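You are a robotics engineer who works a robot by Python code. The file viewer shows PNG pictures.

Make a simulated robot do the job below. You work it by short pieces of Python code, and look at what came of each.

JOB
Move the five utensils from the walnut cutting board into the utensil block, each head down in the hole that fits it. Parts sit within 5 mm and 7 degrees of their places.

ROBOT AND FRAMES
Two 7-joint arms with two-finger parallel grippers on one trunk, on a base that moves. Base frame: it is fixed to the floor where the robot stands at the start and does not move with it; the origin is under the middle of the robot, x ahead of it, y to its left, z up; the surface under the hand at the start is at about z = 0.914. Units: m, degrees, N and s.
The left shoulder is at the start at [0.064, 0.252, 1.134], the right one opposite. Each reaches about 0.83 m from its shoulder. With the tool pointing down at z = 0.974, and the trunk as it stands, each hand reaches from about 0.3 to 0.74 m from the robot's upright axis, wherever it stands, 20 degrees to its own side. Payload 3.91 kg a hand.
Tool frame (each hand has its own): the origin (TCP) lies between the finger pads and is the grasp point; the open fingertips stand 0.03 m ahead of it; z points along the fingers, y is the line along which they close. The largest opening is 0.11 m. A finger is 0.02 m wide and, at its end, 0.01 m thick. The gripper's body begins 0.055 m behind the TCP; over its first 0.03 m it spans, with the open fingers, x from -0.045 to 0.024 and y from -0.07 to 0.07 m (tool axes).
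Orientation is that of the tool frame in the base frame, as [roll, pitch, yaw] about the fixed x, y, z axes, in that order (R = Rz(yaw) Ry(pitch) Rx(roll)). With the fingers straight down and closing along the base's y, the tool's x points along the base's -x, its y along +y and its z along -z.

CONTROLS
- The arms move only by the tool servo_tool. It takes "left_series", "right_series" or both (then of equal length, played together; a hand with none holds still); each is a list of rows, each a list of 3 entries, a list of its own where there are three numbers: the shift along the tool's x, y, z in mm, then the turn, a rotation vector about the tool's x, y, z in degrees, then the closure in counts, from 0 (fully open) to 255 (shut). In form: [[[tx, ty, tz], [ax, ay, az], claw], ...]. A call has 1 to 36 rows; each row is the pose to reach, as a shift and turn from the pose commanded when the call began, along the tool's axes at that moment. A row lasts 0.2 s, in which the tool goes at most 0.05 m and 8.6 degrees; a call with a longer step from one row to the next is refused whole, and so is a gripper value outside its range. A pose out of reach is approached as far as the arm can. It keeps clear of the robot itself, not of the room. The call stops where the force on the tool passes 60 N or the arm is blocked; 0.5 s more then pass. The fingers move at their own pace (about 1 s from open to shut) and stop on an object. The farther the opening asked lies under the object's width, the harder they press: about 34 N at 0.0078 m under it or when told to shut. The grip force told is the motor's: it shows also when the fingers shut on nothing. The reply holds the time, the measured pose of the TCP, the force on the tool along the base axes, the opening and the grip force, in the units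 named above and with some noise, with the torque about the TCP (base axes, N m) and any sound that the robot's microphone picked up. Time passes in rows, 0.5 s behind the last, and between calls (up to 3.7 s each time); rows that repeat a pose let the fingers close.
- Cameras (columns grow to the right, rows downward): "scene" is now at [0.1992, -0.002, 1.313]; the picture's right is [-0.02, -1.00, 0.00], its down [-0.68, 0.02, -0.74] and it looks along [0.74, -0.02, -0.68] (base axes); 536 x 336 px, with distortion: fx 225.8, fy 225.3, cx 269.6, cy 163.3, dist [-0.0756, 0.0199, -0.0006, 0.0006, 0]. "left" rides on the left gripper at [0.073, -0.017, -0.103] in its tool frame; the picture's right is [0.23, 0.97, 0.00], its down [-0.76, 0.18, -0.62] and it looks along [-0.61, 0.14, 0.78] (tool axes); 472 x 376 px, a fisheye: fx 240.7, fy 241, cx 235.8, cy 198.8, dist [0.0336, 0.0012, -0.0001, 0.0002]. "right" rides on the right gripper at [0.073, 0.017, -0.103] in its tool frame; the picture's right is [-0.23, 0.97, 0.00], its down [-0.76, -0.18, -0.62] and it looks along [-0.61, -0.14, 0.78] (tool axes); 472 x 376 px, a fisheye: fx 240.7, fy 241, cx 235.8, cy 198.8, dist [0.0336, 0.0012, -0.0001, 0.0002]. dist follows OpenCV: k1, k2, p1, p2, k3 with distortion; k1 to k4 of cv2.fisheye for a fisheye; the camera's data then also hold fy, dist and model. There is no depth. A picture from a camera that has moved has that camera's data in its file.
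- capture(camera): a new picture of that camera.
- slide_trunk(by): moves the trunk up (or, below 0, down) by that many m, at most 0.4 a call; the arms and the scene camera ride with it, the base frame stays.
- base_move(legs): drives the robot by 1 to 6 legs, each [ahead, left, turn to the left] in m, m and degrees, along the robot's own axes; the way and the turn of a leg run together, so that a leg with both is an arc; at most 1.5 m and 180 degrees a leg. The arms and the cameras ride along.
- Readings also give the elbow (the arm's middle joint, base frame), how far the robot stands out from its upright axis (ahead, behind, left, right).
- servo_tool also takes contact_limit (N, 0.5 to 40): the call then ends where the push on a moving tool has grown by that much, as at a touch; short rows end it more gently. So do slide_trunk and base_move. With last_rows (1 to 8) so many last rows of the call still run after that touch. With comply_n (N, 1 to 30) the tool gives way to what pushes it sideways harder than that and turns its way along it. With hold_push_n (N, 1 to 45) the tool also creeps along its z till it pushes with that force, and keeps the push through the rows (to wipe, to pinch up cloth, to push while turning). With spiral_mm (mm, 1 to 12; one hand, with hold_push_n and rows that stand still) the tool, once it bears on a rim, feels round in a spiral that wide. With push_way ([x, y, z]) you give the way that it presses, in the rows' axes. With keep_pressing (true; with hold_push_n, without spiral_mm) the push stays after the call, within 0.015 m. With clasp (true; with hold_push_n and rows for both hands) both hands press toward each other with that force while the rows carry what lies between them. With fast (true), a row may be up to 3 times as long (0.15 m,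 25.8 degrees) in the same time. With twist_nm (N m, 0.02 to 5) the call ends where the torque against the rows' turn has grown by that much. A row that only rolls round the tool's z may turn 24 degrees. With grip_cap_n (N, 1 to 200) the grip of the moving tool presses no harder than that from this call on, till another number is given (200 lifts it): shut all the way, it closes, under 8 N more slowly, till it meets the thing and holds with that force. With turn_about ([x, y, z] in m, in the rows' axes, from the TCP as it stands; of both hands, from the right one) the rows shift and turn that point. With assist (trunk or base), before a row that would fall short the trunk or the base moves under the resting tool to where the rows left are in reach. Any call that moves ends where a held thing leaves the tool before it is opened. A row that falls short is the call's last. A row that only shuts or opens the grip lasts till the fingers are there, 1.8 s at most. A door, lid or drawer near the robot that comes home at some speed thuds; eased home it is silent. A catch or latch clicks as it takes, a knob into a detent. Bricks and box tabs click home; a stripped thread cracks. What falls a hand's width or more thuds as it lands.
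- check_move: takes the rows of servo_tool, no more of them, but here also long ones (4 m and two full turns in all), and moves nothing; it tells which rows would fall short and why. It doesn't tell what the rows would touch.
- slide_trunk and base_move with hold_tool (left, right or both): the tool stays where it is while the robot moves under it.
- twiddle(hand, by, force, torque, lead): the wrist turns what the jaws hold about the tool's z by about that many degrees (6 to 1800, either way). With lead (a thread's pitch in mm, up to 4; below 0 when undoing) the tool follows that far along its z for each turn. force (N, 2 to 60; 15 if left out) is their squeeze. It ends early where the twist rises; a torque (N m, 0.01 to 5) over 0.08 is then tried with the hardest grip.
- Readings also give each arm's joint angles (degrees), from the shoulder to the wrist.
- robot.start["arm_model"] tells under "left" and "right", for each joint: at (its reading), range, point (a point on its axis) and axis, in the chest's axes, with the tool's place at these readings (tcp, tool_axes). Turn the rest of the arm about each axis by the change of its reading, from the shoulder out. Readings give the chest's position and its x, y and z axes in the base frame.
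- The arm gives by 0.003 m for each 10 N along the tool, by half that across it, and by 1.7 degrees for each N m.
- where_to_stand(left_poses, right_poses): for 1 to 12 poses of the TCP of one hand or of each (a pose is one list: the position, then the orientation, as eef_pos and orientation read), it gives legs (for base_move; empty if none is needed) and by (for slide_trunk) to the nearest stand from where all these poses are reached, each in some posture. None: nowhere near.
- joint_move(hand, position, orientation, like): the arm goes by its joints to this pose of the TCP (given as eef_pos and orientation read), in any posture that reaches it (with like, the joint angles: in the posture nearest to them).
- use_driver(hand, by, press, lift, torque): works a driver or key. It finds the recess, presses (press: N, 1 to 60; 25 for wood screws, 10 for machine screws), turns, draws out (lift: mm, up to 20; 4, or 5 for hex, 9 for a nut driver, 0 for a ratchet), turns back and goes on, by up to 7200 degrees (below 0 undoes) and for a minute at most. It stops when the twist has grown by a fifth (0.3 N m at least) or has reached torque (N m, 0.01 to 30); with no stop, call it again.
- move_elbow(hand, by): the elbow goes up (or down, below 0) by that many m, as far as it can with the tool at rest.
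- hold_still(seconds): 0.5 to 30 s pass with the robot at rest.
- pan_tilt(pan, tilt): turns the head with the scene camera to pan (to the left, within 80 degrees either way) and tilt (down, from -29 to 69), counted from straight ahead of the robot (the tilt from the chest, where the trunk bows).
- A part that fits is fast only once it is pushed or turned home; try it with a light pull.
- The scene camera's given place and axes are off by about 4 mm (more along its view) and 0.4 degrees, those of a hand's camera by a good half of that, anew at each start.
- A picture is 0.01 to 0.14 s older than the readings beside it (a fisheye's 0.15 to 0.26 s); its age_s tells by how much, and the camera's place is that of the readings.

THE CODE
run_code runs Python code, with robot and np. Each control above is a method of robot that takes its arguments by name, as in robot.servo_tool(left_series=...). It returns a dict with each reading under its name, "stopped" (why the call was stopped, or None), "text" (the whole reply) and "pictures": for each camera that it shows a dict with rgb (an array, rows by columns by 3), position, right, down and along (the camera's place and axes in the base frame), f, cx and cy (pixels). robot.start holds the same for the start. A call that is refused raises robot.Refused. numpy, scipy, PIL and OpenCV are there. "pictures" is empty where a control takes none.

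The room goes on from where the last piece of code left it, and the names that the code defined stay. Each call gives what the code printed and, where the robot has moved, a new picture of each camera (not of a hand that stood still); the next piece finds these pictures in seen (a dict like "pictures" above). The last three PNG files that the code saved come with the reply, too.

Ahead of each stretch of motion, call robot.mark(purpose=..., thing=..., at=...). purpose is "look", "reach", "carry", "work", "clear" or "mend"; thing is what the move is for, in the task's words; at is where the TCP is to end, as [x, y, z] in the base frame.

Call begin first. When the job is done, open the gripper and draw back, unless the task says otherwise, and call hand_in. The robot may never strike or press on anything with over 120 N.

Request:
begin()

```text
The code runs in /workdir/runs/start0.
time_s: 0.0
left_eef_pos: [0.4541, 0.3372, 1.2562]
left_orientation: [179.9, 0.1, -180.0]
left_force: [-0.6, 0.2, 0.9]
left_ft_torque: [0.02, -0.02, 0.02]
left_grip_width: 0.1101
left_grasp_force: 0.2
left_joint angles: [1.7, 135.5, 49.3, 86.9, 130.6, -103.6, 31.1]
left_elbow: [0.1898, 0.4683, 1.3555]
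right_eef_pos: [0.3615, -0.0568, 1.2314]
right_orientation: [-180.0, 0.1, 179.9]
right_force: [-0.4, 0.3, 0.5]
right_ft_torque: [-0.01, 0.03, 0.03]
right_grip_width: 0.11
right_grasp_force: 0.1
right_joint angles: [140.7, 18.1, -64.9, 100.2, -59.1, 115.2, -85.5]
right_elbow: [0.3573, -0.3299, 1.2769]
trunk travel left (down, up): [-0.398, 0.116]
robot x, y, heading: [0.0004, 0.0011, -0.1]
stands out: [0.505, 0.292, 0.549, 0.398]
chest position: [0.0455, -0.0007, 1.144]
chest axes: [[0.891, 0.0, -0.454], [0.0, 1.0, 0.0], [0.454, 0.0, 0.891]]
head pan, tilt: [-1.3, 42.5]
at 0 s; pictures: scene, right, left
```

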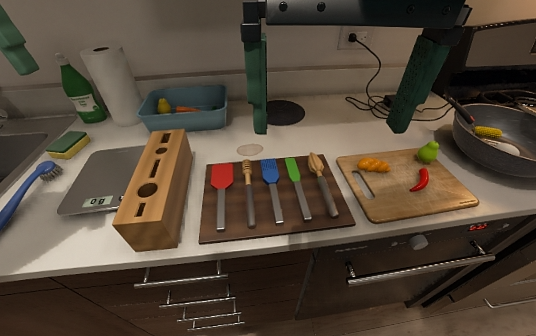

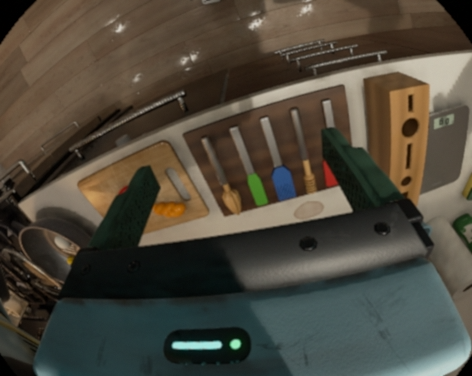

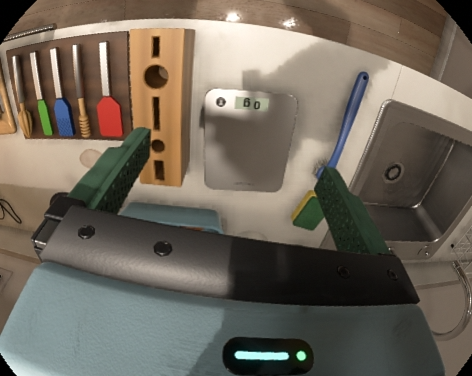

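```python
import cv2, pickle
from PIL import Image
print(robot.start.keys())
for k,v in robot.start.items():
    if k not in('pictures','text'): print(k,v)
P0=robot.start['pictures']
for c in P0:
    print(c,{k:v for k,v in P0[c].items() if k!='rgb'})
def crop(p,box,s,name):
    im=Image.fromarray(p['rgb'] if isinstance(p,dict) else p).crop(box); im=im.resize((im.width*s,im.height*s),Image.BICUBIC); im.save(name)
crop(P0['scene'],(100,115,370,265),5,'a.png')
crop(P0['left'],(0,15,210,200),6,'b.png')
crop(P0['right'],(180,60,440,230),5,'c.png')
```

```text
dict_keys(['stopped', 'text', 'time_s', 'left_eef_pos', 'left_orientation', 'left_force', 'left_ft_torque', 'left_grip_width', 'left_grasp_force', 'left_joint angles', 'left_elbow', 'right_eef_pos', 'right_orientation', 'right_force', 'right_ft_torque', 'right_grip_width', 'right_grasp_force', 'right_joint angles', 'right_elbow', 'trunk travel left (down, up)', 'robot x, y, heading', 'stands out', 'chest position', 'chest axes', 'head pan, tilt', 'pictures', 'arm_model'])
stopped None
time_s 0.0
left_eef_pos [0.4541, 0.3372, 1.2562]
left_orientation [179.9, 0.1, -180.0]
left_force [-0.6, 0.2, 0.9]
left_ft_torque [0.02, -0.02, 0.02]
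left_grip_width 0.1101
left_grasp_force 0.2
left_joint angles [1.7, 135.5, 49.3, 86.9, 130.6, -103.6, 31.1]
left_elbow [0.1898, 0.4683, 1.3555]
right_eef_pos [0.3615, -0.0568, 1.2314]
right_orientation [-180.0, 0.1, 179.9]
right_force [-0.4, 0.3, 0.5]
right_ft_torque [-0.01, 0.03, 0.03]
right_grip_width 0.11
right_grasp_force 0.1
right_joint angles [140.7, 18.1, -64.9, 100.2, -59.1, 115.2, -85.5]
right_elbow [0.3573, -0.3299, 1.2769]
trunk travel left (down, up) [-0.398, 0.116]
robot x, y, heading [0.0004, 0.0011, -0.1]
stands out [0.505, 0.292, 0.549, 0.398]
chest position [0.0455, -0.0007, 1.144]
chest axes [[0.891, 0.0, -0.454], [0.0, 1.0, 0.0], [0.454, 0.0, 0.891]]
head pan, tilt [-1.3, 42.5]
arm_model {'left': {'at': [1.66, 135.54, 49.26, 86.9, 130.63, -103.57, 31.1], 'range': [[-66.0, 170.0], [-23.0, 147.0], [-147.0, 147.0], [2.0, 144.0], [-164.0, 164.0], [-115.0, 115.0], [-172.0, 172.0]], 'point': [[0.02, 0.182, 0.0], [0.02, 0.252, 0.0], [0.0179, 0.3219, 0.0712], [0.0322, 0.4689, 0.2539], [0.093, 0.4414, 0.3321], [0.2257, 0.3365, 0.4547], [0.2506, 0.3365, 0.4057]], 'axis': [[0.0, -1.0, 0.0], [0.9996, 0.0, 0.0289], [0.0207, -0.7004, -0.7134], [0.7706, 0.4658, -0.435], [-0.635, 0.5021, -0.5871], [-0.46, -0.8563, -0.2348], [-0.4543, -0.0003, 0.8909]], 'slides': [False, False, False, False, False, False, False], 'tcp': [0.312, 0.3366, 0.2855], 'tool_axes': [[-0.8909, -0.0002, -0.4543], [-0.0003, 1.0, 0.0002], [0.4543, 0.0003, -0.8909]]}, 'right': {'at': [140.7, 18.07, -64.88, 100.22, -59.08, 115.16, -85.55], 'range': [[-66.0, 170.0], [-23.0, 147.0], [-147.0, 147.0], [2.0, 144.0], [-164.0, 164.0], [-115.0, 115.0], [-172.0, 172.0]], 'point': [[0.02, -0.182, 0.0], [0.02, -0.252, 0.0], [0.0801, -0.283, 0.0735], [0.2159, -0.3294, 0.2594], [0.2078, -0.2453, 0.3179], [0.1545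, -0.0568, 0.3906], [0.1795, -0.0568, 0.3416]], 'axis': [[0.0, -1.0, 0.0], [0.7738, 0.0, -0.6334], [0.6021, -0.3102, 0.7357], [-0.784, -0.4036, 0.4716], [-0.2551, 0.9021, 0.348], [-0.8883, -0.0765, -0.4528], [0.4541, 0.0008, -0.8909]], 'slides': [False, False, False, False, False, False, False], 'tcp': [0.2408, -0.0567, 0.2214], 'tool_axes': [[-0.8909, 0.0012, -0.4541], [0.0007, 1.0, 0.0012], [0.4541, 0.0008, -0.8909]]}}
scene {'position': array([ 0.1992, -0.002 ,  1.313 ]), 'right': array([-0.0233, -0.9997,  0.    ]), 'down': array([-0.6751,  0.0158, -0.7375]), 'along': array([ 0.7373, -0.0172, -0.6753]), 'f': 225.8, 'cx': 269.6, 'cy': 163.3, 'fy': 225.3, 'dist': array([-0.0756,  0.0199, -0.0006,  0.0006,  0.    ]), 'model': 'radial', 'age_s': 0.046}
right {'position': array([ 0.2874, -0.0394,  1.3362]), 'right': array([2.274e-01, 9.738e-01, 3.000e-04]), 'down': array([ 0.7619, -0.1782,  0.6227]), 'along': array([ 0.6065, -0.1414, -0.7825]), 'f': 240.7, 'cx': 235.8, 'cy': 198.8, 'fy': 241.0, 'dist': array([ 0.0336,  0.0012, -0.0001,  0.0002]), 'model': 'fisheye', 'age_s': 0.203}
left {'position': array([0.3811, 0.321 , 1.3599]), 'right': array([-0.227 ,  0.9739,  0.001 ]), 'down': array([0.7616, 0.1768, 0.6233]), 'along': array([ 0.6069,  0.1422, -0.7819]), 'f': 240.7, 'cx': 235.8, 'cy': 198.8, 'fy': 241.0, 'dist': array([ 0.0336,  0.0012, -0.0001,  0.0002]), 'model': 'fisheye', 'age_s': 0.228}
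at 0 s; pictures: a.png, b.png, c.png
```

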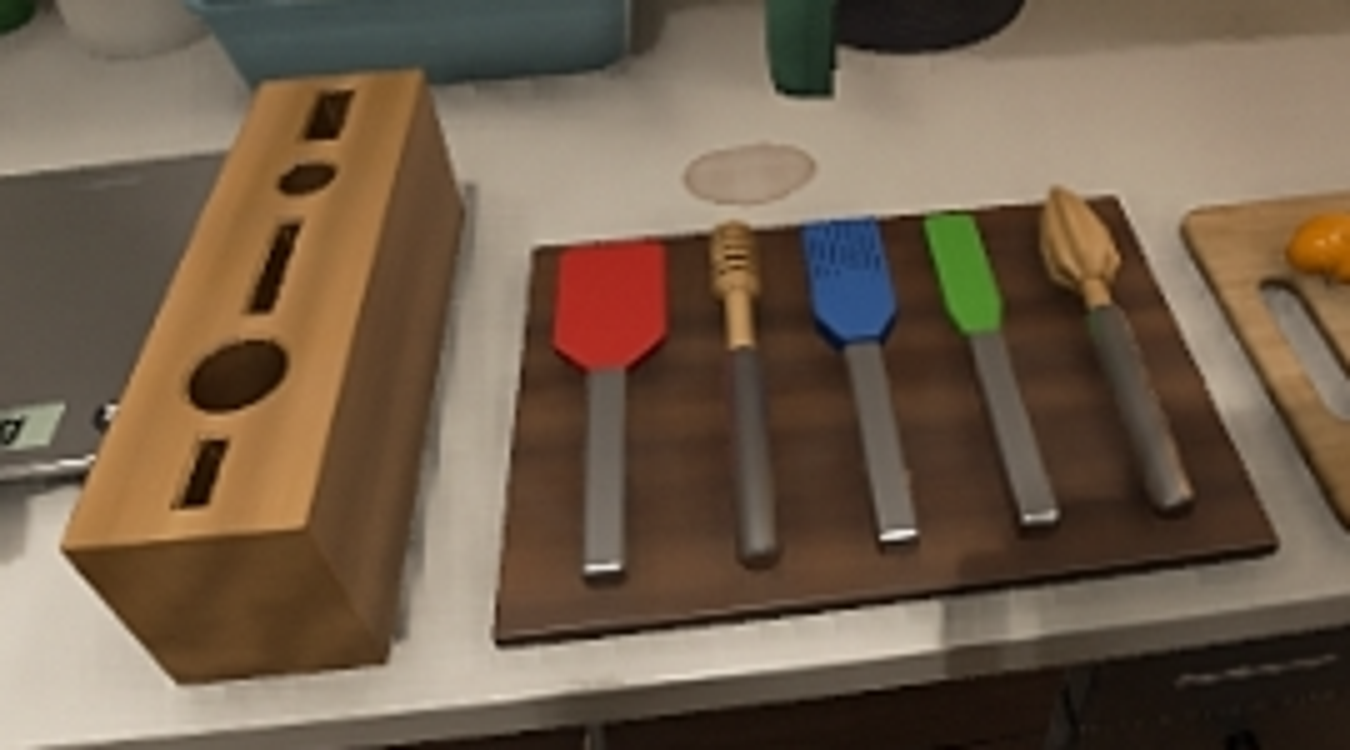

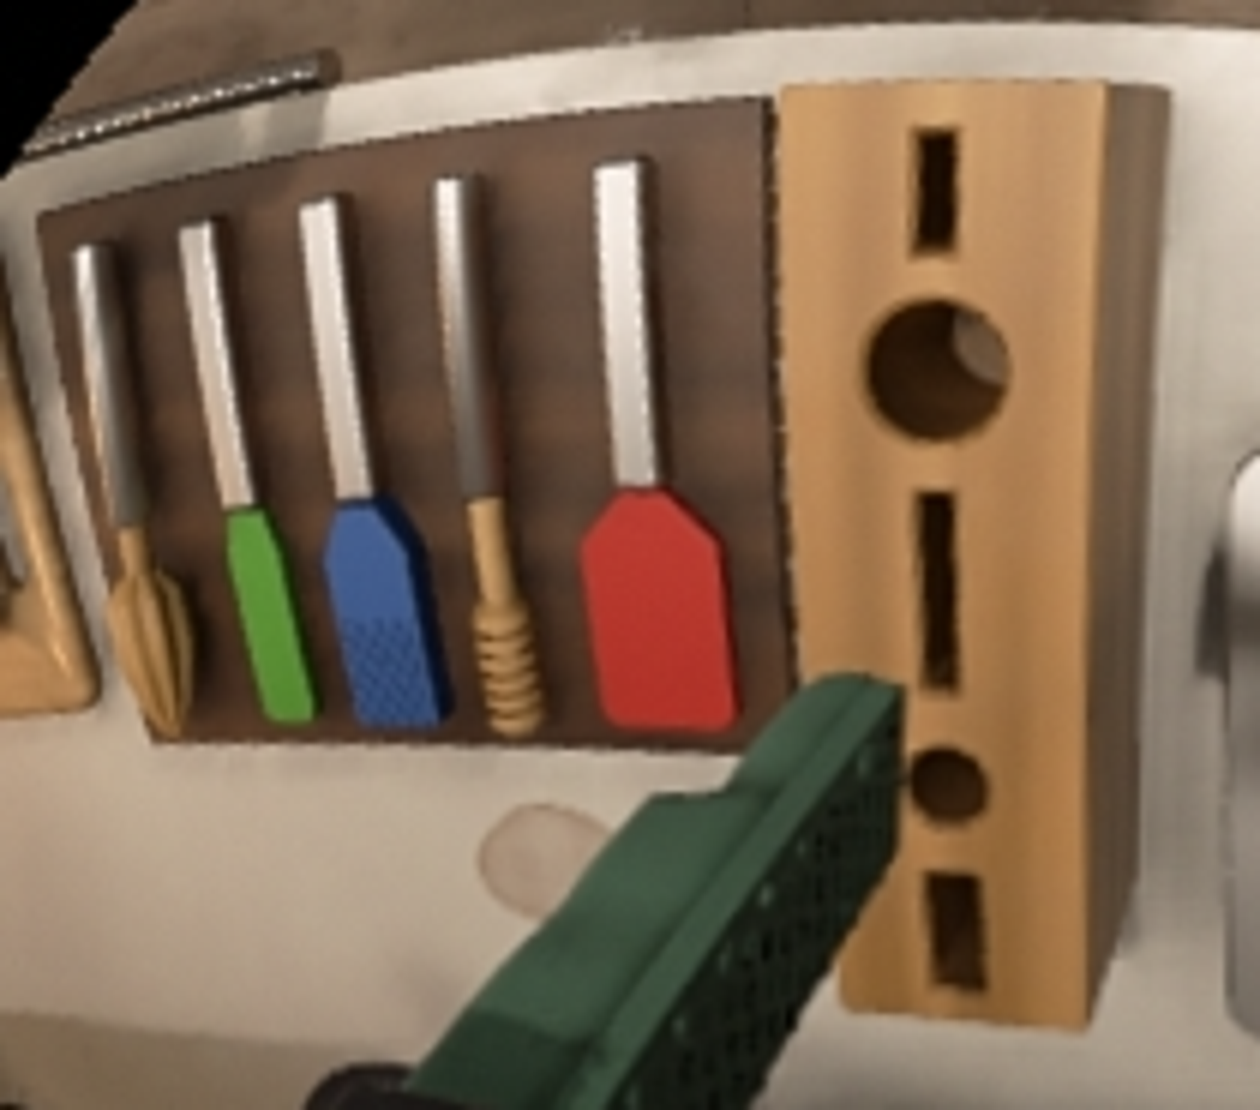

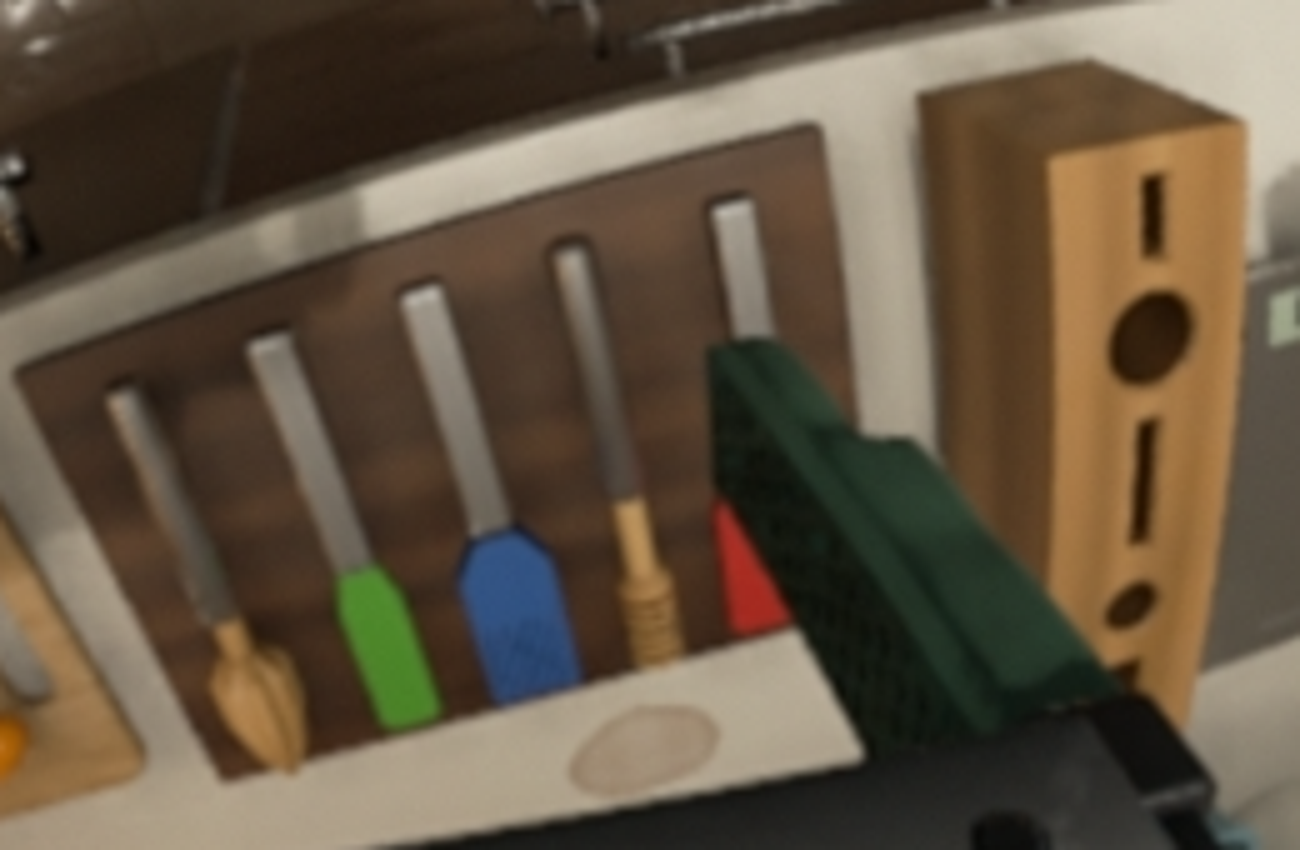

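```python
from scipy.spatial.transform import Rotation as Rot, Slerp
from scipy.optimize import least_squares
np.set_printoptions(precision=4,suppress=True,linewidth=160)
def camR(p):
    M=np.array([p['right'],p['down'],p['along']]).T
    u,s,vt=np.linalg.svd(M); return u@vt
def Kof(p): return np.array([[p['f'],0,p['cx']],[0,p['fy'],p['cy']],[0,0,1.]])
def ray(p,uv):
    uv=np.array(uv,float).reshape(-1,1,2)
    if p['model']=='fisheye': n=cv2.fisheye.undistortPoints(uv,Kof(p),np.array(p['dist'],float))
    else: n=cv2.undistortPointsIter(uv,Kof(p),np.array(p['dist'],float),None,None,(3,50,1e-9))
    n=n.reshape(-1,2); d=np.c_[n,np.ones(len(n))]@camR(p).T
    return d/np.linalg.norm(d,axis=1)[:,None]
def proj(p,X):
    X=np.array(X,float).reshape(-1,3); c=(X-p['position'])@camR(p)
    if p['model']=='fisheye':
        r=np.hypot(c[:,0],c[:,1]); th=np.arctan2(r,c[:,2]); k=p['dist']
        td=th*(1+k[0]*th**2+k[1]*th**4+k[2]*th**6+k[3]*th**8); s=td/np.maximum(r,1e-12)
        return np.c_[p['f']*c[:,0]*s+p['cx'],p['fy']*c[:,1]*s+p['cy']]
    x=c[:,0]/c[:,2];y=c[:,1]/c[:,2];k1,k2,p1,p2,k3=p['dist'];r2=x*x+y*y;g=1+k1*r2+k2*r2**2+k3*r2**3
    return np.c_[p['f']*(x*g+2*p1*x*y+p2*(r2+2*x*x))+p['cx'],p['fy']*(y*g+p1*(r2+2*y*y)+2*p2*x*y)+p['cy']]
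def onz(p,uv,z):
    d=ray(p,uv); t=(z-p['position'][2])/d[:,2]; return p['position']+d*t[:,None]
def tri(obs):
    A=np.zeros((3,3));b=np.zeros(3)
    for p,uv in obs:
        d=ray(p,uv)[0];M=np.eye(3)-np.outer(d,d);A+=M;b+=M@p['position']
    X=np.linalg.solve(A,b)
    return X,[np.round(proj(p,X)[0]-uv,1) for p,uv in obs]
def cap(c,n=6):
    ps=[robot.capture(camera=c)['pictures'][c] for i in range(n)]
    p=dict(ps[-1]); p['rgbf']=np.mean([q['rgb'].astype(np.float32) for q in ps],0); p['rgb']=np.clip(p['rgbf']+.5,0,255).astype(np.uint8)
    for k in('position','right','down','along'): p[k]=np.mean([q[k] for q in ps],0)
    return p
r=robot.capture(camera='scene'); print(r['text'], r.keys())
A0={c:cap(c,8) for c in('scene','left','right')}
for c in A0: print(c,A0[c]['position'],A0[c]['along'])
def sa(x,y): return ((x+.5)/5-.5+100,(y+.5)/5-.5+115)
def lb(x,y): return ((x+.5)/6-.5+0,(y+.5)/6-.5+15)
def rc(x,y): return ((x+.5)/5-.5+180,(y+.5)/5-.5+60)
S,L,Rr=P0['scene'],P0['left'],P0['right']
for n,o in dict(
 blk_nr=[(S,sa(306,528)),(L,lb(780,88)),(Rr,rc(1050,158))],
 blk_nl=[(S,sa(63,548)),(L,lb(1105,83)),(Rr,rc(1245,122))],
 blk_fl=[(S,sa(260,81)),(L,lb(1088,1030))],
 blk_fr=[(S,sa(420,69)),(L,lb(842,1008))],
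 big=[(S,sa(238,375)),(L,lb(937,369)),(Rr,rc(1151,337))],
 small=[(S,sa(306,179)),(L,lb(949,785)),(Rr,rc(1131,604))],
 s1=[(S,sa(200,474)),(L,lb(936,190)),(Rr,rc(1154,215))],
 s2=[(S,sa(274,267)),(L,lb(937,592)),(Rr,rc(1144,481))],
 s3=[(S,sa(329,116)),(L,lb(955,932))],
 brd_nr=[(S,sa(1277,543)),(L,lb(39,215)),(Rr,rc(17,374))],
 brd_nl=[(S,sa(496,637)),(Rr,rc(818,127))],
 brd_fr=[(S,sa(1114,196)),(L,lb(154,741)),(Rr,rc(224,780))],
 red_end=[(S,sa(603,568)),(L,lb(617,163)),(Rr,rc(731,205))],
 blue_end=[(S,sa(899,535)),(L,lb(319,202)),(Rr,rc(421,293))],
 green_end=[(S,sa(1040,516)),(L,lb(197,226)),(Rr,rc(269,343))],
 green_neck=[(S,sa(985,333)),(L,lb(241,507)),(Rr,rc(356,570))],
 green_tip=[(S,sa(948,214)),(L,lb(293,722)),(Rr,rc(413,725))],
).items(): print(n,*tri(o))
```

```text
taken dict_keys(['stopped', 'text', 'taken', 'pictures'])
scene [ 0.1992 -0.002   1.313 ] [ 0.7373 -0.0172 -0.6753]
left [0.3811 0.321  1.3599] [ 0.6069  0.1422 -0.7819]
right [ 0.2874 -0.0394  1.3362] [ 0.6065 -0.1414 -0.7825]
blk_nr [0.3972 0.1705 1.0071] [array([-2.8,  2.6]), array([-1.8,  1.2]), array([-0.8,  1.5])]
blk_nl [0.389  0.2482 1.0073] [array([-3.5,  2.9]), array([-2.3,  1.7]), array([-0.6,  1.4])]
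blk_fl [0.6556 0.2783 1.0043] [array([-0.9,  1.4]), array([-1.4,  1.7])]
blk_fr [0.6627 0.1994 1.0053] [array([-0.6,  1.1]), array([-1. ,  1.3])]
big [0.4627 0.2177 1.0061] [array([-2.6,  2.4]), array([-1.9,  1.4]), array([-0.7,  1.3])]
small [0.5773 0.2307 1.0051] [array([-2. ,  1.6]), array([-1.4,  0.9]), array([-0.9,  1.2])]
s1 [0.4184 0.2129 1.0074] [array([-2.4,  2.4]), array([-1.7,  1.2]), array([-0.4,  1.3])]
s2 [0.5201 0.2239 1.0065] [array([-2.1,  1.7]), array([-1.4,  0.8]), array([-0.9,  1.4])]
s3 [0.6285 0.2348 1.0028] [array([-0.7,  1.2]), array([-1.1,  1.4])]
brd_nr [ 0.4382 -0.1759  0.9222] [array([-1. ,  2.2]), array([-1.2,  0.9]), array([0.1, 1. ])]
brd_nl [0.394  0.1166 0.9512] [array([0., 0.]), array([0., 0.])]
brd_fr [ 0.655  -0.1525  0.921 ] [array([-0.7,  1.7]), array([-0.9,  0.6]), array([0.1, 1. ])]
red_end [0.4252 0.0889 0.9348] [array([-1.6,  2.8]), array([-1.7,  1.3]), array([-0. ,  1.4])]
blue_end [ 0.438  -0.0242  0.9349] [array([-1.1,  2.6]), array([-1.4,  1.1]), array([0.1, 1.2])]
green_end [ 0.4448 -0.0799  0.935 ] [array([-1. ,  2.6]), array([-1.5,  1.2]), array([0.3, 1.1])]
green_neck [ 0.5457 -0.0693  0.9338] [array([-0.9,  1.7]), array([-1.1,  0.9]), array([-0.2,  0.8])]
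green_tip [ 0.632  -0.0603  0.9312] [array([-0.8,  1.4]), array([-0.9,  0.8]), array([-0.2,  0.6])]
at 0 s; pictures: none, as the robot has not moved
```

```python
def Rtool(yaw,tilt):
    # fingers down, tool x = -X ; tilt>0 leans fingers toward +X ; then yaw about Z
    R0=np.array([[-1,0,0],[0,1,0],[0,0,-1.]])
    return Rot.from_euler('z',yaw,degrees=True).as_matrix()@Rot.from_euler('y',-tilt,degrees=True).as_matrix()@R0
def eul(R): return list(Rot.from_matrix(R).as_euler('xyz',degrees=True))
def Rof(o): return Rot.from_euler('xyz',o,degrees=True).as_matrix()
print(Rtool(0,30))
holes0=np.array([[.418,.213],[.463,.218],[.52,.224],[.577,.231],[.628,.235]])
gr0=np.array([[.465,.093],[.47,.03],[.478,-.02],[.485,-.076],[.49,-.132]])
def poses(a,side):
    out=[]
    Rg=Rtool(6,a); Ri=Rtool(6+(-90 if side=='right' else 90),a-90)
    for g in gr0[[0,4]]:
        out.append(list(np.r_[g,.93]-.025*Rg[:,2])+eul(Rg))
    for h in holes0[[0,4]]:
        for z in(1.065,1.19): out.append(list(np.r_[h,z]-.025*Ri[:,2])+eul(Ri))
    return [[float(x) for x in o] for o in out]
for a in(15,30,45):
  for side in('right','left'):
    r=robot.where_to_stand(**{side+'_poses':poses(a,side)}); print(a,side,r['text'])
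```

```text
[[-0.866  0.     0.5  ]
 [ 0.     1.     0.   ]
 [-0.5    0.    -0.866]]
15 right legs: [[0.0, 0.0, 30.0]]
by: 0.0
15 left legs: [[0.075, 0.0, 0.0]]
by: 0.0
30 right legs: [[0.075, 0.15, 0.0], [0.0, 0.0, 15.0]]
by: 0.1
30 left legs: [[0.075, 0.0, 0.0]]
by: 0.0
45 right legs: [[0.0, 0.15, 0.0], [0.0, 0.0, 30.0]]
by: 0.1
45 left legs: [[0.075, 0.0, 0.0], [0.0, 0.0, -15.0]]
by: 0.1
at 0 s; pictures: scene
```

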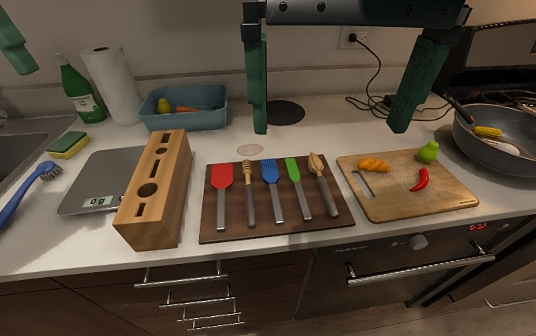

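```python
AM=robot.start['arm_model']
def chest_of(r):
    M=np.array(r['chest axes']).T; u,s,vt=np.linalg.svd(M)
    return np.array(r['chest position']),u@vt
def rodr(a,t):
    K=np.array([[0,-a[2],a[1]],[a[2],0,-a[0]],[-a[1],a[0],0]]); return np.eye(3)+np.sin(t)*K+(1-np.cos(t))*K@K
AMn={s:dict(at=np.array(AM[s]['at']),rng=np.array(AM[s]['range']),pt=np.array(AM[s]['point']),ax=np.array(AM[s]['axis'])/np.linalg.norm(AM[s]['axis'],axis=1)[:,None],tcp=np.array(AM[s]['tcp']),R=np.array(AM[s]['tool_axes']).T) for s in AM}
def fk(s,q,ch):
    m=AMn[s];R=ch[1].copy();t=ch[0].copy();pts=[];axs=[]
    for i in range(7):
        pts.append(R@m['pt'][i]+t);axs.append(R@m['ax'][i])
        Ri=rodr(m['ax'][i],np.radians(q[i]-m['at'][i]));t=t+R@(m['pt'][i]-Ri@m['pt'][i]);R=R@Ri
    return R@m['tcp']+t,R@m['R'],np.array(pts),np.array(axs)
CH0=chest_of(robot.start)
for s in('left','right'):
    p,R,pts,_=fk(s,AMn[s]['at'],CH0);print(p,eul(R));print(pts)
def ik(s,p,R,q,ch,it=60,null=0.0):
    q=np.array(q,float);rg=AMn[s]['rng'];mid=rg.mean(1);hw=(rg[:,1]-rg[:,0])/2
    for k in range(it):
        pp,RR,pts,axs=fk(s,q,ch);e=np.r_[p-pp,0.3*cv2.Rodrigues(R@RR.T)[0].ravel()]
        if np.linalg.norm(e)<1e-4 and (null==0 or k>5):break
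        J=np.r_[np.cross(axs,pp-pts).T,0.3*axs.T]
        w=1/(1+20*np.abs((q-mid)/hw)**12);Jp=(w[:,None]*J.T)@np.linalg.inv(J@(w[:,None]*J.T)+1e-4*np.eye(6))
        dq=Jp@e
        if null and k<=5:dq+=(np.eye(7)-Jp@J)@(-null*((q-mid)/hw)**5)
        dq*=min(1,0.3/max(np.abs(dq).max(),1e-9));q=np.clip(q+np.degrees(dq),rg[:,0],rg[:,1])
    return q,np.linalg.norm(e)
def follow(s,q,ch,wps,null=0.05,pr=True):
    p0,R0,_,_=fk(s,q,ch)
    for n,p,R in wps:
        sl=Slerp([0,1],Rot.from_matrix([R0,R]));em=0
        for t in np.linspace(0,1,9)[1:]:
            q,e=ik(s,p0+(p-p0)*t,sl(t).as_matrix(),q,ch,null=null);em=max(em,e)
        pts=fk(s,q,ch)[2]
        if pr:print('  ',n,np.round(q),round(em,4),'elb',pts[3].round(2),'wr',pts[5].round(2))
        p0,R0=p,R
    return q
def chmove(ch,dx,dy,dth):
    Z=Rot.from_euler('z',dth,degrees=True).as_matrix();return Z@ch[0]+[dx,dy,0],Z@ch[1]
def test(side,a,base,pairs):
    ch=chmove(CH0,*base);Rg=Rtool(6,a); Ri=Rtool(6+(-90 if side=='right' else 90),a-90);w=[]
    for g,h in pairs:
        w+=[('g%d'%g,np.r_[gr0[g],.93]-.025*Rg[:,2],Rg),('hi%d'%h,np.r_[holes0[h],1.175]-.025*Ri[:,2],Ri),('lo',np.r_[holes0[h],1.07]-.025*Ri[:,2],Ri)]
    print(side,a,base);follow(side,AMn[side]['at'],ch,w)
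for a in(15,30):
    test('right',a,(0,0,0),[(2,4),(0,2),(4,1),(3,0)])
    test('right',a,(0.03,0.2,6),[(2,4),(0,2),(4,1),(3,0)])
    test('left',a,(0,0,0),[(2,4),(0,2),(4,1),(3,0)])
```

```text
[0.4531 0.3359 1.2567] [np.float64(179.98240091668387), np.float64(0.017917112828568168), np.float64(-179.9892171247057)]
[[0.0633 0.1813 1.1349]
 [0.0633 0.2513 1.1349]
 [0.0938 0.3212 1.1993]
 [0.1895 0.4682 1.3556]
 [0.2791 0.4407 1.3977]
 [0.453  0.3358 1.4467]
 [0.453  0.3358 1.3917]]
[ 0.3606 -0.0574  1.2319] [np.float64(179.95555004336748), np.float64(0.0076798422449064424), np.float64(179.93214304625639)]
[[ 0.0633 -0.1827  1.1349]
 [ 0.0633 -0.2527  1.1349]
 [ 0.1502 -0.2837  1.1731]
 [ 0.3556 -0.3301  1.2771]
 [ 0.375  -0.246   1.3329]
 [ 0.3605 -0.0575  1.4219]
 [ 0.3605 -0.0575  1.3669]]
right 15 (0, 0, 0)
   g2 [ 127.   18. -100.  108.  -98.   79.  -95.] 0.0 elb [ 0.38 -0.33  1.18] wr [ 0.42 -0.03  1.14]
   hi4 [124. -21. -70.  10. -36.  68. -73.] 0.0124 elb [ 0.36 -0.11  1.18] wr [0.64 0.02 1.23]
   lo [115. -21. -80.  11. -27.  65. -83.] 0.0109 elb [ 0.36 -0.11  1.13] wr [0.64 0.03 1.13]
   g0 [ 134.   -3. -107.   93.  -89.   71.  -91.] 0.0016 elb [ 0.38 -0.21  1.22] wr [0.41 0.09 1.14]
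   hi2 [119.   3. -75.  70. -49.  42. -45.] 0.0 elb [ 0.4  -0.24  1.15] wr [0.54 0.02 1.23]
   lo [107.   5. -77.  73. -52.  38. -52.] 0.0 elb [ 0.39 -0.25  1.08] wr [0.54 0.02 1.13]
   g4 [ 124.   37.  -98.  116. -101.   80. -106.] 0.0 elb [ 0.34 -0.43  1.17] wr [ 0.43 -0.14  1.14]
   hi1 [119.   9. -76.  87. -58.  34. -31.] 0.0 elb [ 0.4  -0.27  1.15] wr [0.48 0.01 1.23]
   lo [107.  10. -79.  89. -63.  30. -38.] 0.0 elb [ 0.39 -0.28  1.08] wr [0.48 0.01 1.13]
   g3 [ 125.   28.  -98.  113. -100.   80. -100.] 0.0 elb [ 0.37 -0.38  1.17] wr [ 0.43 -0.08  1.14]
   hi0 [120.  11. -77.  98. -67.  29. -18.] 0.0 elb [ 0.39 -0.29  1.16] wr [0.44 0.01 1.23]
   lo [108.  13. -82. 100. -75.  24. -23.] 0.0 elb [ 0.39 -0.3   1.09] wr [0.44 0.01 1.13]
right 15 (0.03, 0.2, 6)
   g2 [ 125.   65.  -98.  134. -103.   82. -109.] 0.0 elb [ 0.32 -0.31  1.15] wr [ 0.42 -0.03  1.14]
   hi4 [119.  33. -75.  75. -33.  56. -60.] 0.0 elb [ 0.43 -0.17  1.15] wr [0.65 0.03 1.23]
   lo [106.  34. -74.  78. -37.  53. -68.] 0.0 elb [ 0.42 -0.18  1.09] wr [0.65 0.03 1.13]
   g0 [ 125.   43.  -98.  131. -102.   84.  -90.] 0.0 elb [ 0.4  -0.22  1.17] wr [0.41 0.09 1.14]
   hi2 [116.  46. -72. 105. -41.  44. -44.] 0.0 elb [ 0.39 -0.24  1.14] wr [0.54 0.02 1.23]
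   lo [102.  47. -72. 108. -46.  40. -54.] 0.0 elb [ 0.38 -0.24  1.08] wr [0.54 0.02 1.13]
   g4 [ 107.   83.  -79.  129. -101.   81. -133.] 0.0 elb [ 0.22 -0.36  1.13] wr [ 0.43 -0.14  1.14]
   hi1 [115.  51. -70. 118. -46.  39. -36.] 0.0 elb [ 0.37 -0.26  1.14] wr [0.48 0.01 1.23]
   lo [101.  53. -72. 121. -51.  34. -46.] 0.0 elb [ 0.36 -0.27  1.08] wr [0.48 0.01 1.13]
   g3 [ 109.   75.  -81.  133. -103.   85. -122.] 0.0 elb [ 0.27 -0.34  1.12] wr [ 0.43 -0.08  1.14]
   hi0 [117.  55. -70. 127. -50.  34. -29.] 0.0 elb [ 0.36 -0.28  1.14] wr [0.44 0.01 1.23]
   lo [101.  57. -73. 130. -57.  29. -39.] 0.0 elb [ 0.35 -0.28  1.09] wr [0.44 0.01 1.13]
left 15 (0, 0, 0)
   g2 [-63. 147.  90. 108.  76. -93. 101.] 0.1948 elb [0.36 0.41 1.14] wr [0.47 0.12 1.14]
   hi4 [-60. 133. 104.  60. 154. -77. 110.] 0.1202 elb [0.31 0.48 1.15] wr [0.61 0.44 1.23]
   lo [-66. 130.  94.  64. 162. -71.  96.] 0.0001 elb [0.3  0.49 1.12] wr [0.61 0.44 1.13]
   g0 [-62. 147.  90. 118.  76. -91.  93.] 0.0247 elb [0.36 0.41 1.14] wr [0.42 0.1  1.14]
   hi2 [-57. 113.  99.  94. 158. -62. 115.] 0.0001 elb [0.22 0.54 1.16] wr [0.5  0.43 1.23]
   lo [-62. 112.  87.  97. 164. -56.  98.] 0.0 elb [0.21 0.55 1.14] wr [0.5  0.43 1.13]
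   g4 [-63. 147.  90. 102.  76. -95. 110.] 0.3528 elb [0.36 0.41 1.14] wr [0.5  0.13 1.14]
   hi1 [-55. 105.  97. 108. 159. -57. 117.] 0.252 elb [0.18 0.56 1.15] wr [0.44 0.42 1.23]
   lo [-58. 103.  82. 110. 163. -51.  99.] 0.0 elb [0.17 0.57 1.14] wr [0.44 0.42 1.13]
   g3 [-63. 147.  90. 105.  76. -94. 105.] 0.275 elb [0.36 0.41 1.14] wr [0.48 0.13 1.14]
   hi0 [-52.  99.  95. 117. 159. -54. 119.] 0.1832 elb [0.14 0.58 1.15] wr [0.4  0.42 1.23]
   lo [-52.  97.  77. 120. 162. -48. 100.] 0.0 elb [0.13 0.58 1.14] wr [0.4  0.42 1.13]
right 30 (0, 0, 0)
   g2 [ 127.   19. -104.  118. -117.   79.  -81.] 0.0 elb [ 0.38 -0.33  1.19] wr [ 0.37 -0.03  1.12]
   hi4 [131. -23. -87.   2. -31.  76. -68.] 0.0271 elb [ 0.35 -0.1   1.21] wr [0.63 0.01 1.28]
   lo [121. -22. -86.  11. -36.  68. -72.] 0.0247 elb [ 0.36 -0.1   1.16] wr [0.63 0.04 1.18]
   g0 [ 136.   -4. -110.  103. -106.   71.  -74.] 0.0029 elb [ 0.38 -0.2   1.23] wr [0.36 0.08 1.12]
   hi2 [125.  -2. -73.  63. -59.  56. -35.] 0.0 elb [ 0.39 -0.21  1.19] wr [0.54 0.04 1.28]
   lo [114.   1. -78.  70. -64.  49. -38.] 0.0 elb [ 0.4  -0.23  1.13] wr [0.54 0.04 1.18]
   g4 [ 126.   40. -103.  127. -120.   76.  -93.] 0.0 elb [ 0.34 -0.44  1.17] wr [ 0.38 -0.14  1.12]
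   hi1 [124.   4. -73.  80. -67.  52. -22.] 0.0 elb [ 0.39 -0.25  1.18] wr [0.48 0.03 1.28]
   lo [113.   6. -78.  86. -74.  44. -24.] 0.0 elb [ 0.4  -0.26  1.12] wr [0.48 0.03 1.18]
   g3 [ 127.   29. -104.  124. -118.   78.  -86.] 0.0 elb [ 0.37 -0.39  1.18] wr [ 0.38 -0.09  1.12]
   hi0 [123.   6. -72.  91. -73.  49. -11.] 0.0 elb [ 0.39 -0.26  1.18] wr [0.44 0.03 1.28]
   lo [113.   8. -79.  97. -82.  42. -12.] 0.0 elb [ 0.4  -0.27  1.12] wr [0.44 0.03 1.18]
right 30 (0.03, 0.2, 6)
   g2 [ 121.   69.  -99.  144. -123.   79. -101.] 0.0051 elb [ 0.29 -0.33  1.14] wr [ 0.37 -0.03  1.12]
   hi4 [124.  29. -74.  71. -47.  68. -48.] 0.0001 elb [ 0.43 -0.15  1.18] wr [0.65 0.05 1.28]
   lo [112.  32. -74.  77. -52.  61. -53.] 0.0 elb [ 0.43 -0.16  1.12] wr [0.65 0.05 1.18]
   g0 [ 125.   43. -102.  141. -122.   86.  -79.] 0.0 elb [ 0.4  -0.22  1.16] wr [0.36 0.08 1.12]
   hi2 [122.  41. -70. 101. -53.  58. -31.] 0.0 elb [ 0.41 -0.21  1.17] wr [0.54 0.04 1.28]
   lo [109.  44. -72. 107. -60.  51. -36.] 0.0 elb [ 0.4  -0.23  1.11] wr [0.54 0.04 1.18]
   g4 [ 105.   91.  -82.  139. -117.   68. -127.] 0.0 elb [ 0.18 -0.37  1.13] wr [ 0.38 -0.14  1.12]
   hi1 [120.  46. -67. 114. -57.  55. -21.] 0.0001 elb [ 0.39 -0.24  1.16] wr [0.48 0.03 1.28]
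   lo [107.  49. -70. 120. -66.  48. -26.] 0.0 elb [ 0.38 -0.25  1.1 ] wr [0.48 0.03 1.18]
   g3 [ 106.   81.  -83.  143. -121.   75. -115.] 0.0 elb [ 0.23 -0.36  1.12] wr [ 0.38 -0.09  1.12]
   hi0 [121.  49. -66. 123. -59.  52. -14.] 0.0 elb [ 0.38 -0.25  1.16] wr [0.44 0.03 1.28]
   lo [107.  52. -70. 129. -70.  45. -19.] 0.0 elb [ 0.37 -0.26  1.11] wr [0.44 0.03 1.18]
left 30 (0, 0, 0)
   g2 [ -66.  147.   90.  117.   59. -101.  109.] 0.2098 elb [0.36 0.41 1.12] wr [0.42 0.1  1.11]
   hi4 [-51. 136.  97.  58. 144. -82. 115.] 0.1306 elb [0.32 0.46 1.19] wr [0.61 0.42 1.28]
   lo [-57. 132.  88.  65. 150. -72. 105.] 0.0001 elb [0.31 0.48 1.16] wr [0.61 0.42 1.18]
   g0 [-66. 147.  89. 127.  57. -96. 102.] 0.029 elb [0.36 0.41 1.12] wr [0.37 0.1  1.12]
   hi2 [-46. 117.  93.  92. 146. -70. 125.] 0.0001 elb [0.23 0.53 1.19] wr [0.5  0.41 1.28]
   lo [-51. 114.  81.  98. 148. -59. 113.] 0.0001 elb [0.22 0.54 1.16] wr [0.5  0.41 1.18]
   g4 [ -66.  147.   90.  110.   61. -106.  118.] 0.3786 elb [0.36 0.41 1.12] wr [0.45 0.11 1.11]
   hi1 [-44. 110.  93. 106. 146. -66. 130.] 0.2737 elb [0.19 0.56 1.18] wr [0.44 0.4  1.28]
   lo [-46. 106.  78. 111. 146. -55. 117.] 0.0001 elb [0.18 0.56 1.16] wr [0.44 0.4  1.18]
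   g3 [ -66.  147.   90.  113.   59. -103.  113.] 0.2951 elb [0.36 0.41 1.12] wr [0.44 0.11 1.11]
   hi0 [-41. 104.  92. 115. 146. -64. 134.] 0.2028 elb [0.16 0.57 1.18] wr [0.4  0.4  1.28]
   lo [-41. 100.  74. 121. 144. -53. 120.] 0.0001 elb [0.15 0.57 1.16] wr [0.4  0.4  1.18]
at 0 s; pictures: none, as the robot has not moved
```

```python
from PIL import ImageDraw
def moved(p,dx,dy,dth):
    Z=Rot.from_euler('z',dth,degrees=True).as_matrix();q=dict(p)
    q['position']=Z@p['position']+[dx,dy,0]
    for k in('right','down','along'):q[k]=Z@p[k]
    return q
im=Image.fromarray(A0['left']['rgb']).crop((0,0,300,260)).resize((1200,1040),Image.BICUBIC);d=ImageDraw.Draw(im)
opts=[(0.04,0.04,0),(0.03,0.08,0),(0,0.12,0),(0,0.1,5),(0.0,0.16,3),(0.02,0.2,0),(0.02,0.13,0)]
for o,col in zip(opts,['red','yellow','cyan','magenta','white','lime','orange']):
    uv=proj(moved(A0['left'],*o),np.c_[holes0,[1.005]*5])*4
    for u in uv:d.ellipse([u[0]-5,u[1]-5,u[0]+5,u[1]+5],fill=col)
    d.text(tuple(uv[0]+[-20,-20]),str(o),fill=col)
    test('right',22,o,[(2,4),(4,0)])
im.save('a.png')
ch=chmove(CH0,0.0,0.12,0);follow('left',AMn['left']['at'],ch,[('hold',np.array(robot.start['left_eef_pos']),Rtool(0,0))])
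crop(A0['left'],(120,20,200,195),8,'b.png')
crop(A0['left'],(0,25,140,145),9,'c.png')
```

```text
right 22 (0.04, 0.04, 0)
   g2 [ 128.   26. -102.  125. -108.   81.  -84.] 0.0 elb [ 0.41 -0.33  1.19] wr [ 0.4  -0.03  1.13]
   hi4 [121.  -3. -69.  46. -51.  61. -53.] 0.0 elb [ 0.43 -0.17  1.17] wr [0.65 0.04 1.26]
   lo [111.  -0. -73.  53. -52.  54. -59.] 0.0 elb [ 0.43 -0.18  1.11] wr [0.65 0.04 1.15]
   g4 [ 124.   48.  -99.  132. -111.   80.  -99.] 0.0 elb [ 0.35 -0.44  1.16] wr [ 0.41 -0.14  1.13]
   hi0 [125.  18. -77. 109. -73.  34.  -5.] 0.0 elb [ 0.43 -0.29  1.19] wr [0.44 0.01 1.26]
   lo [113.  19. -83. 113. -86.  28.  -5.] 0.0 elb [ 0.43 -0.29  1.12] wr [0.44 0.01 1.15]
right 22 (0.03, 0.08, 0)
   g2 [ 126.   34. -101.  128. -110.   80.  -89.] 0.0 elb [ 0.38 -0.33  1.18] wr [ 0.4  -0.03  1.13]
   hi4 [121.   2. -70.  50. -48.  63. -54.] 0.0 elb [ 0.43 -0.16  1.17] wr [0.65 0.04 1.26]
   lo [110.   5. -72.  56. -51.  57. -60.] 0.0 elb [ 0.43 -0.17  1.1 ] wr [0.65 0.04 1.15]
   g4 [ 121.   56.  -96.  132. -111.   79. -108.] 0.0 elb [ 0.31 -0.43  1.15] wr [ 0.41 -0.14  1.13]
   hi0 [124.  24. -76. 111. -67.  36. -11.] 0.0 elb [ 0.41 -0.28  1.18] wr [0.44 0.01 1.26]
   lo [112.  26. -82. 115. -79.  30. -13.] 0.0 elb [ 0.41 -0.29  1.11] wr [0.44 0.01 1.15]
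right 22 (0, 0.12, 0)
   g2 [ 125.   41. -100.  125. -110.   79.  -99.] 0.0 elb [ 0.33 -0.33  1.17] wr [ 0.4  -0.03  1.13]
   hi4 [122.   2. -71.  40. -44.  69. -61.] 0.0 elb [ 0.39 -0.12  1.17] wr [0.65 0.04 1.26]
   lo [111.   6. -72.  48. -46.  63. -67.] 0.0 elb [ 0.4  -0.14  1.11] wr [0.65 0.04 1.15]
   g4 [ 120.   60.  -95.  126. -109.   77. -118.] 0.0 elb [ 0.25 -0.41  1.14] wr [ 0.41 -0.14  1.13]
   hi0 [123.  30. -76. 109. -57.  39. -23.] 0.0 elb [ 0.36 -0.27  1.17] wr [0.44 0.01 1.26]
   lo [110.  31. -79. 113. -67.  34. -27.] 0.0 elb [ 0.36 -0.28  1.11] wr [0.44 0.01 1.15]
right 22 (0, 0.1, 5)
   g2 [ 126.   44. -101.  128. -110.   80.  -94.] 0.0 elb [ 0.36 -0.33  1.17] wr [ 0.4  -0.03  1.13]
   hi4 [121.  10. -71.  50. -46.  64. -56.] 0.0 elb [ 0.42 -0.15  1.17] wr [0.65 0.04 1.26]
   lo [110.  13. -72.  56. -49.  58. -62.] 0.0 elb [ 0.42 -0.16  1.1 ] wr [0.65 0.04 1.15]
   g4 [ 119.   65.  -93.  130. -111.   79. -114.] 0.0 elb [ 0.28 -0.42  1.14] wr [ 0.41 -0.14  1.13]
   hi0 [123.  33. -75. 112. -63.  38. -16.] 0.0 elb [ 0.39 -0.28  1.17] wr [0.44 0.01 1.26]
   lo [110.  35. -80. 116. -74.  32. -19.] 0.0 elb [ 0.39 -0.29  1.11] wr [0.44 0.01 1.15]
right 22 (0.0, 0.16, 3)
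   g2 [ 124.   53.  -99.  130. -110.   79. -103.] 0.0 elb [ 0.31 -0.32  1.16] wr [ 0.4  -0.03  1.13]
   hi4 [121.  15. -73.  54. -42.  67. -59.] 0.0 elb [ 0.41 -0.13  1.17] wr [0.65 0.04 1.26]
   lo [110.  18. -73.  59. -45.  61. -65.] 0.0 elb [ 0.4  -0.15  1.11] wr [0.65 0.04 1.15]
   g4 [ 116.   72.  -90.  128. -109.   76. -125.] 0.0 elb [ 0.23 -0.39  1.13] wr [ 0.41 -0.14  1.13]
   hi0 [122.  41. -74. 115. -54.  41. -25.] 0.0 elb [ 0.36 -0.27  1.17] wr [0.44 0.01 1.26]
   lo [109.  42. -78. 119. -64.  35. -30.] 0.0 elb [ 0.35 -0.28  1.1 ] wr [0.44 0.01 1.15]
right 22 (0.02, 0.2, 0)
   g2 [ 123.   57.  -98.  132. -110.   78. -108.] 0.0 elb [ 0.29 -0.32  1.15] wr [ 0.4  -0.03  1.13]
   hi4 [121.  19. -74.  60. -39.  67. -59.] 0.0 elb [ 0.41 -0.13  1.17] wr [0.65 0.04 1.26]
   lo [110.  21. -74.  65. -43.  62. -65.] 0.0 elb [ 0.4  -0.14  1.11] wr [0.65 0.04 1.15]
   g4 [ 115.   75.  -89.  127. -107.   75. -131.] 0.0 elb [ 0.2  -0.37  1.13] wr [ 0.41 -0.14  1.13]
   hi0 [122.  44. -74. 118. -49.  42. -29.] 0.0 elb [ 0.34 -0.26  1.17] wr [0.44 0.01 1.26]
   lo [108.  46. -77. 122. -59.  37. -35.] 0.0 elb [ 0.33 -0.27  1.1 ] wr [0.44 0.01 1.15]
right 22 (0.02, 0.13, 0)
   g2 [ 125.   43. -100.  129. -110.   80.  -97.] 0.0 elb [ 0.34 -0.33  1.17] wr [ 0.4  -0.03  1.13]
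   hi4 [121.   9. -71.  53. -44.  65. -57.] 0.0 elb [ 0.42 -0.14  1.17] wr [0.65 0.04 1.26]
   lo [110.  11. -73.  59. -48.  59. -63.] 0.0 elb [ 0.41 -0.16  1.1 ] wr [0.65 0.04 1.15]
   g4 [ 119.   64.  -93.  130. -110.   78. -118.] 0.0 elb [ 0.26 -0.41  1.14] wr [ 0.41 -0.14  1.13]
   hi0 [123.  32. -75. 114. -59.  38. -20.] 0.0 elb [ 0.38 -0.28  1.17] wr [0.44 0.01 1.26]
   lo [111.  34. -80. 118. -70.  33. -23.] 0.0 elb [ 0.37 -0.28  1.11] wr [0.44 0.01 1.15]
   hold [ -12.  143.   71.   88.  130. -104.   50.] 0.0001 elb [0.25 0.55 1.35] wr [0.45 0.34 1.45]
at 0 s; pictures: a.png, b.png, c.png
```

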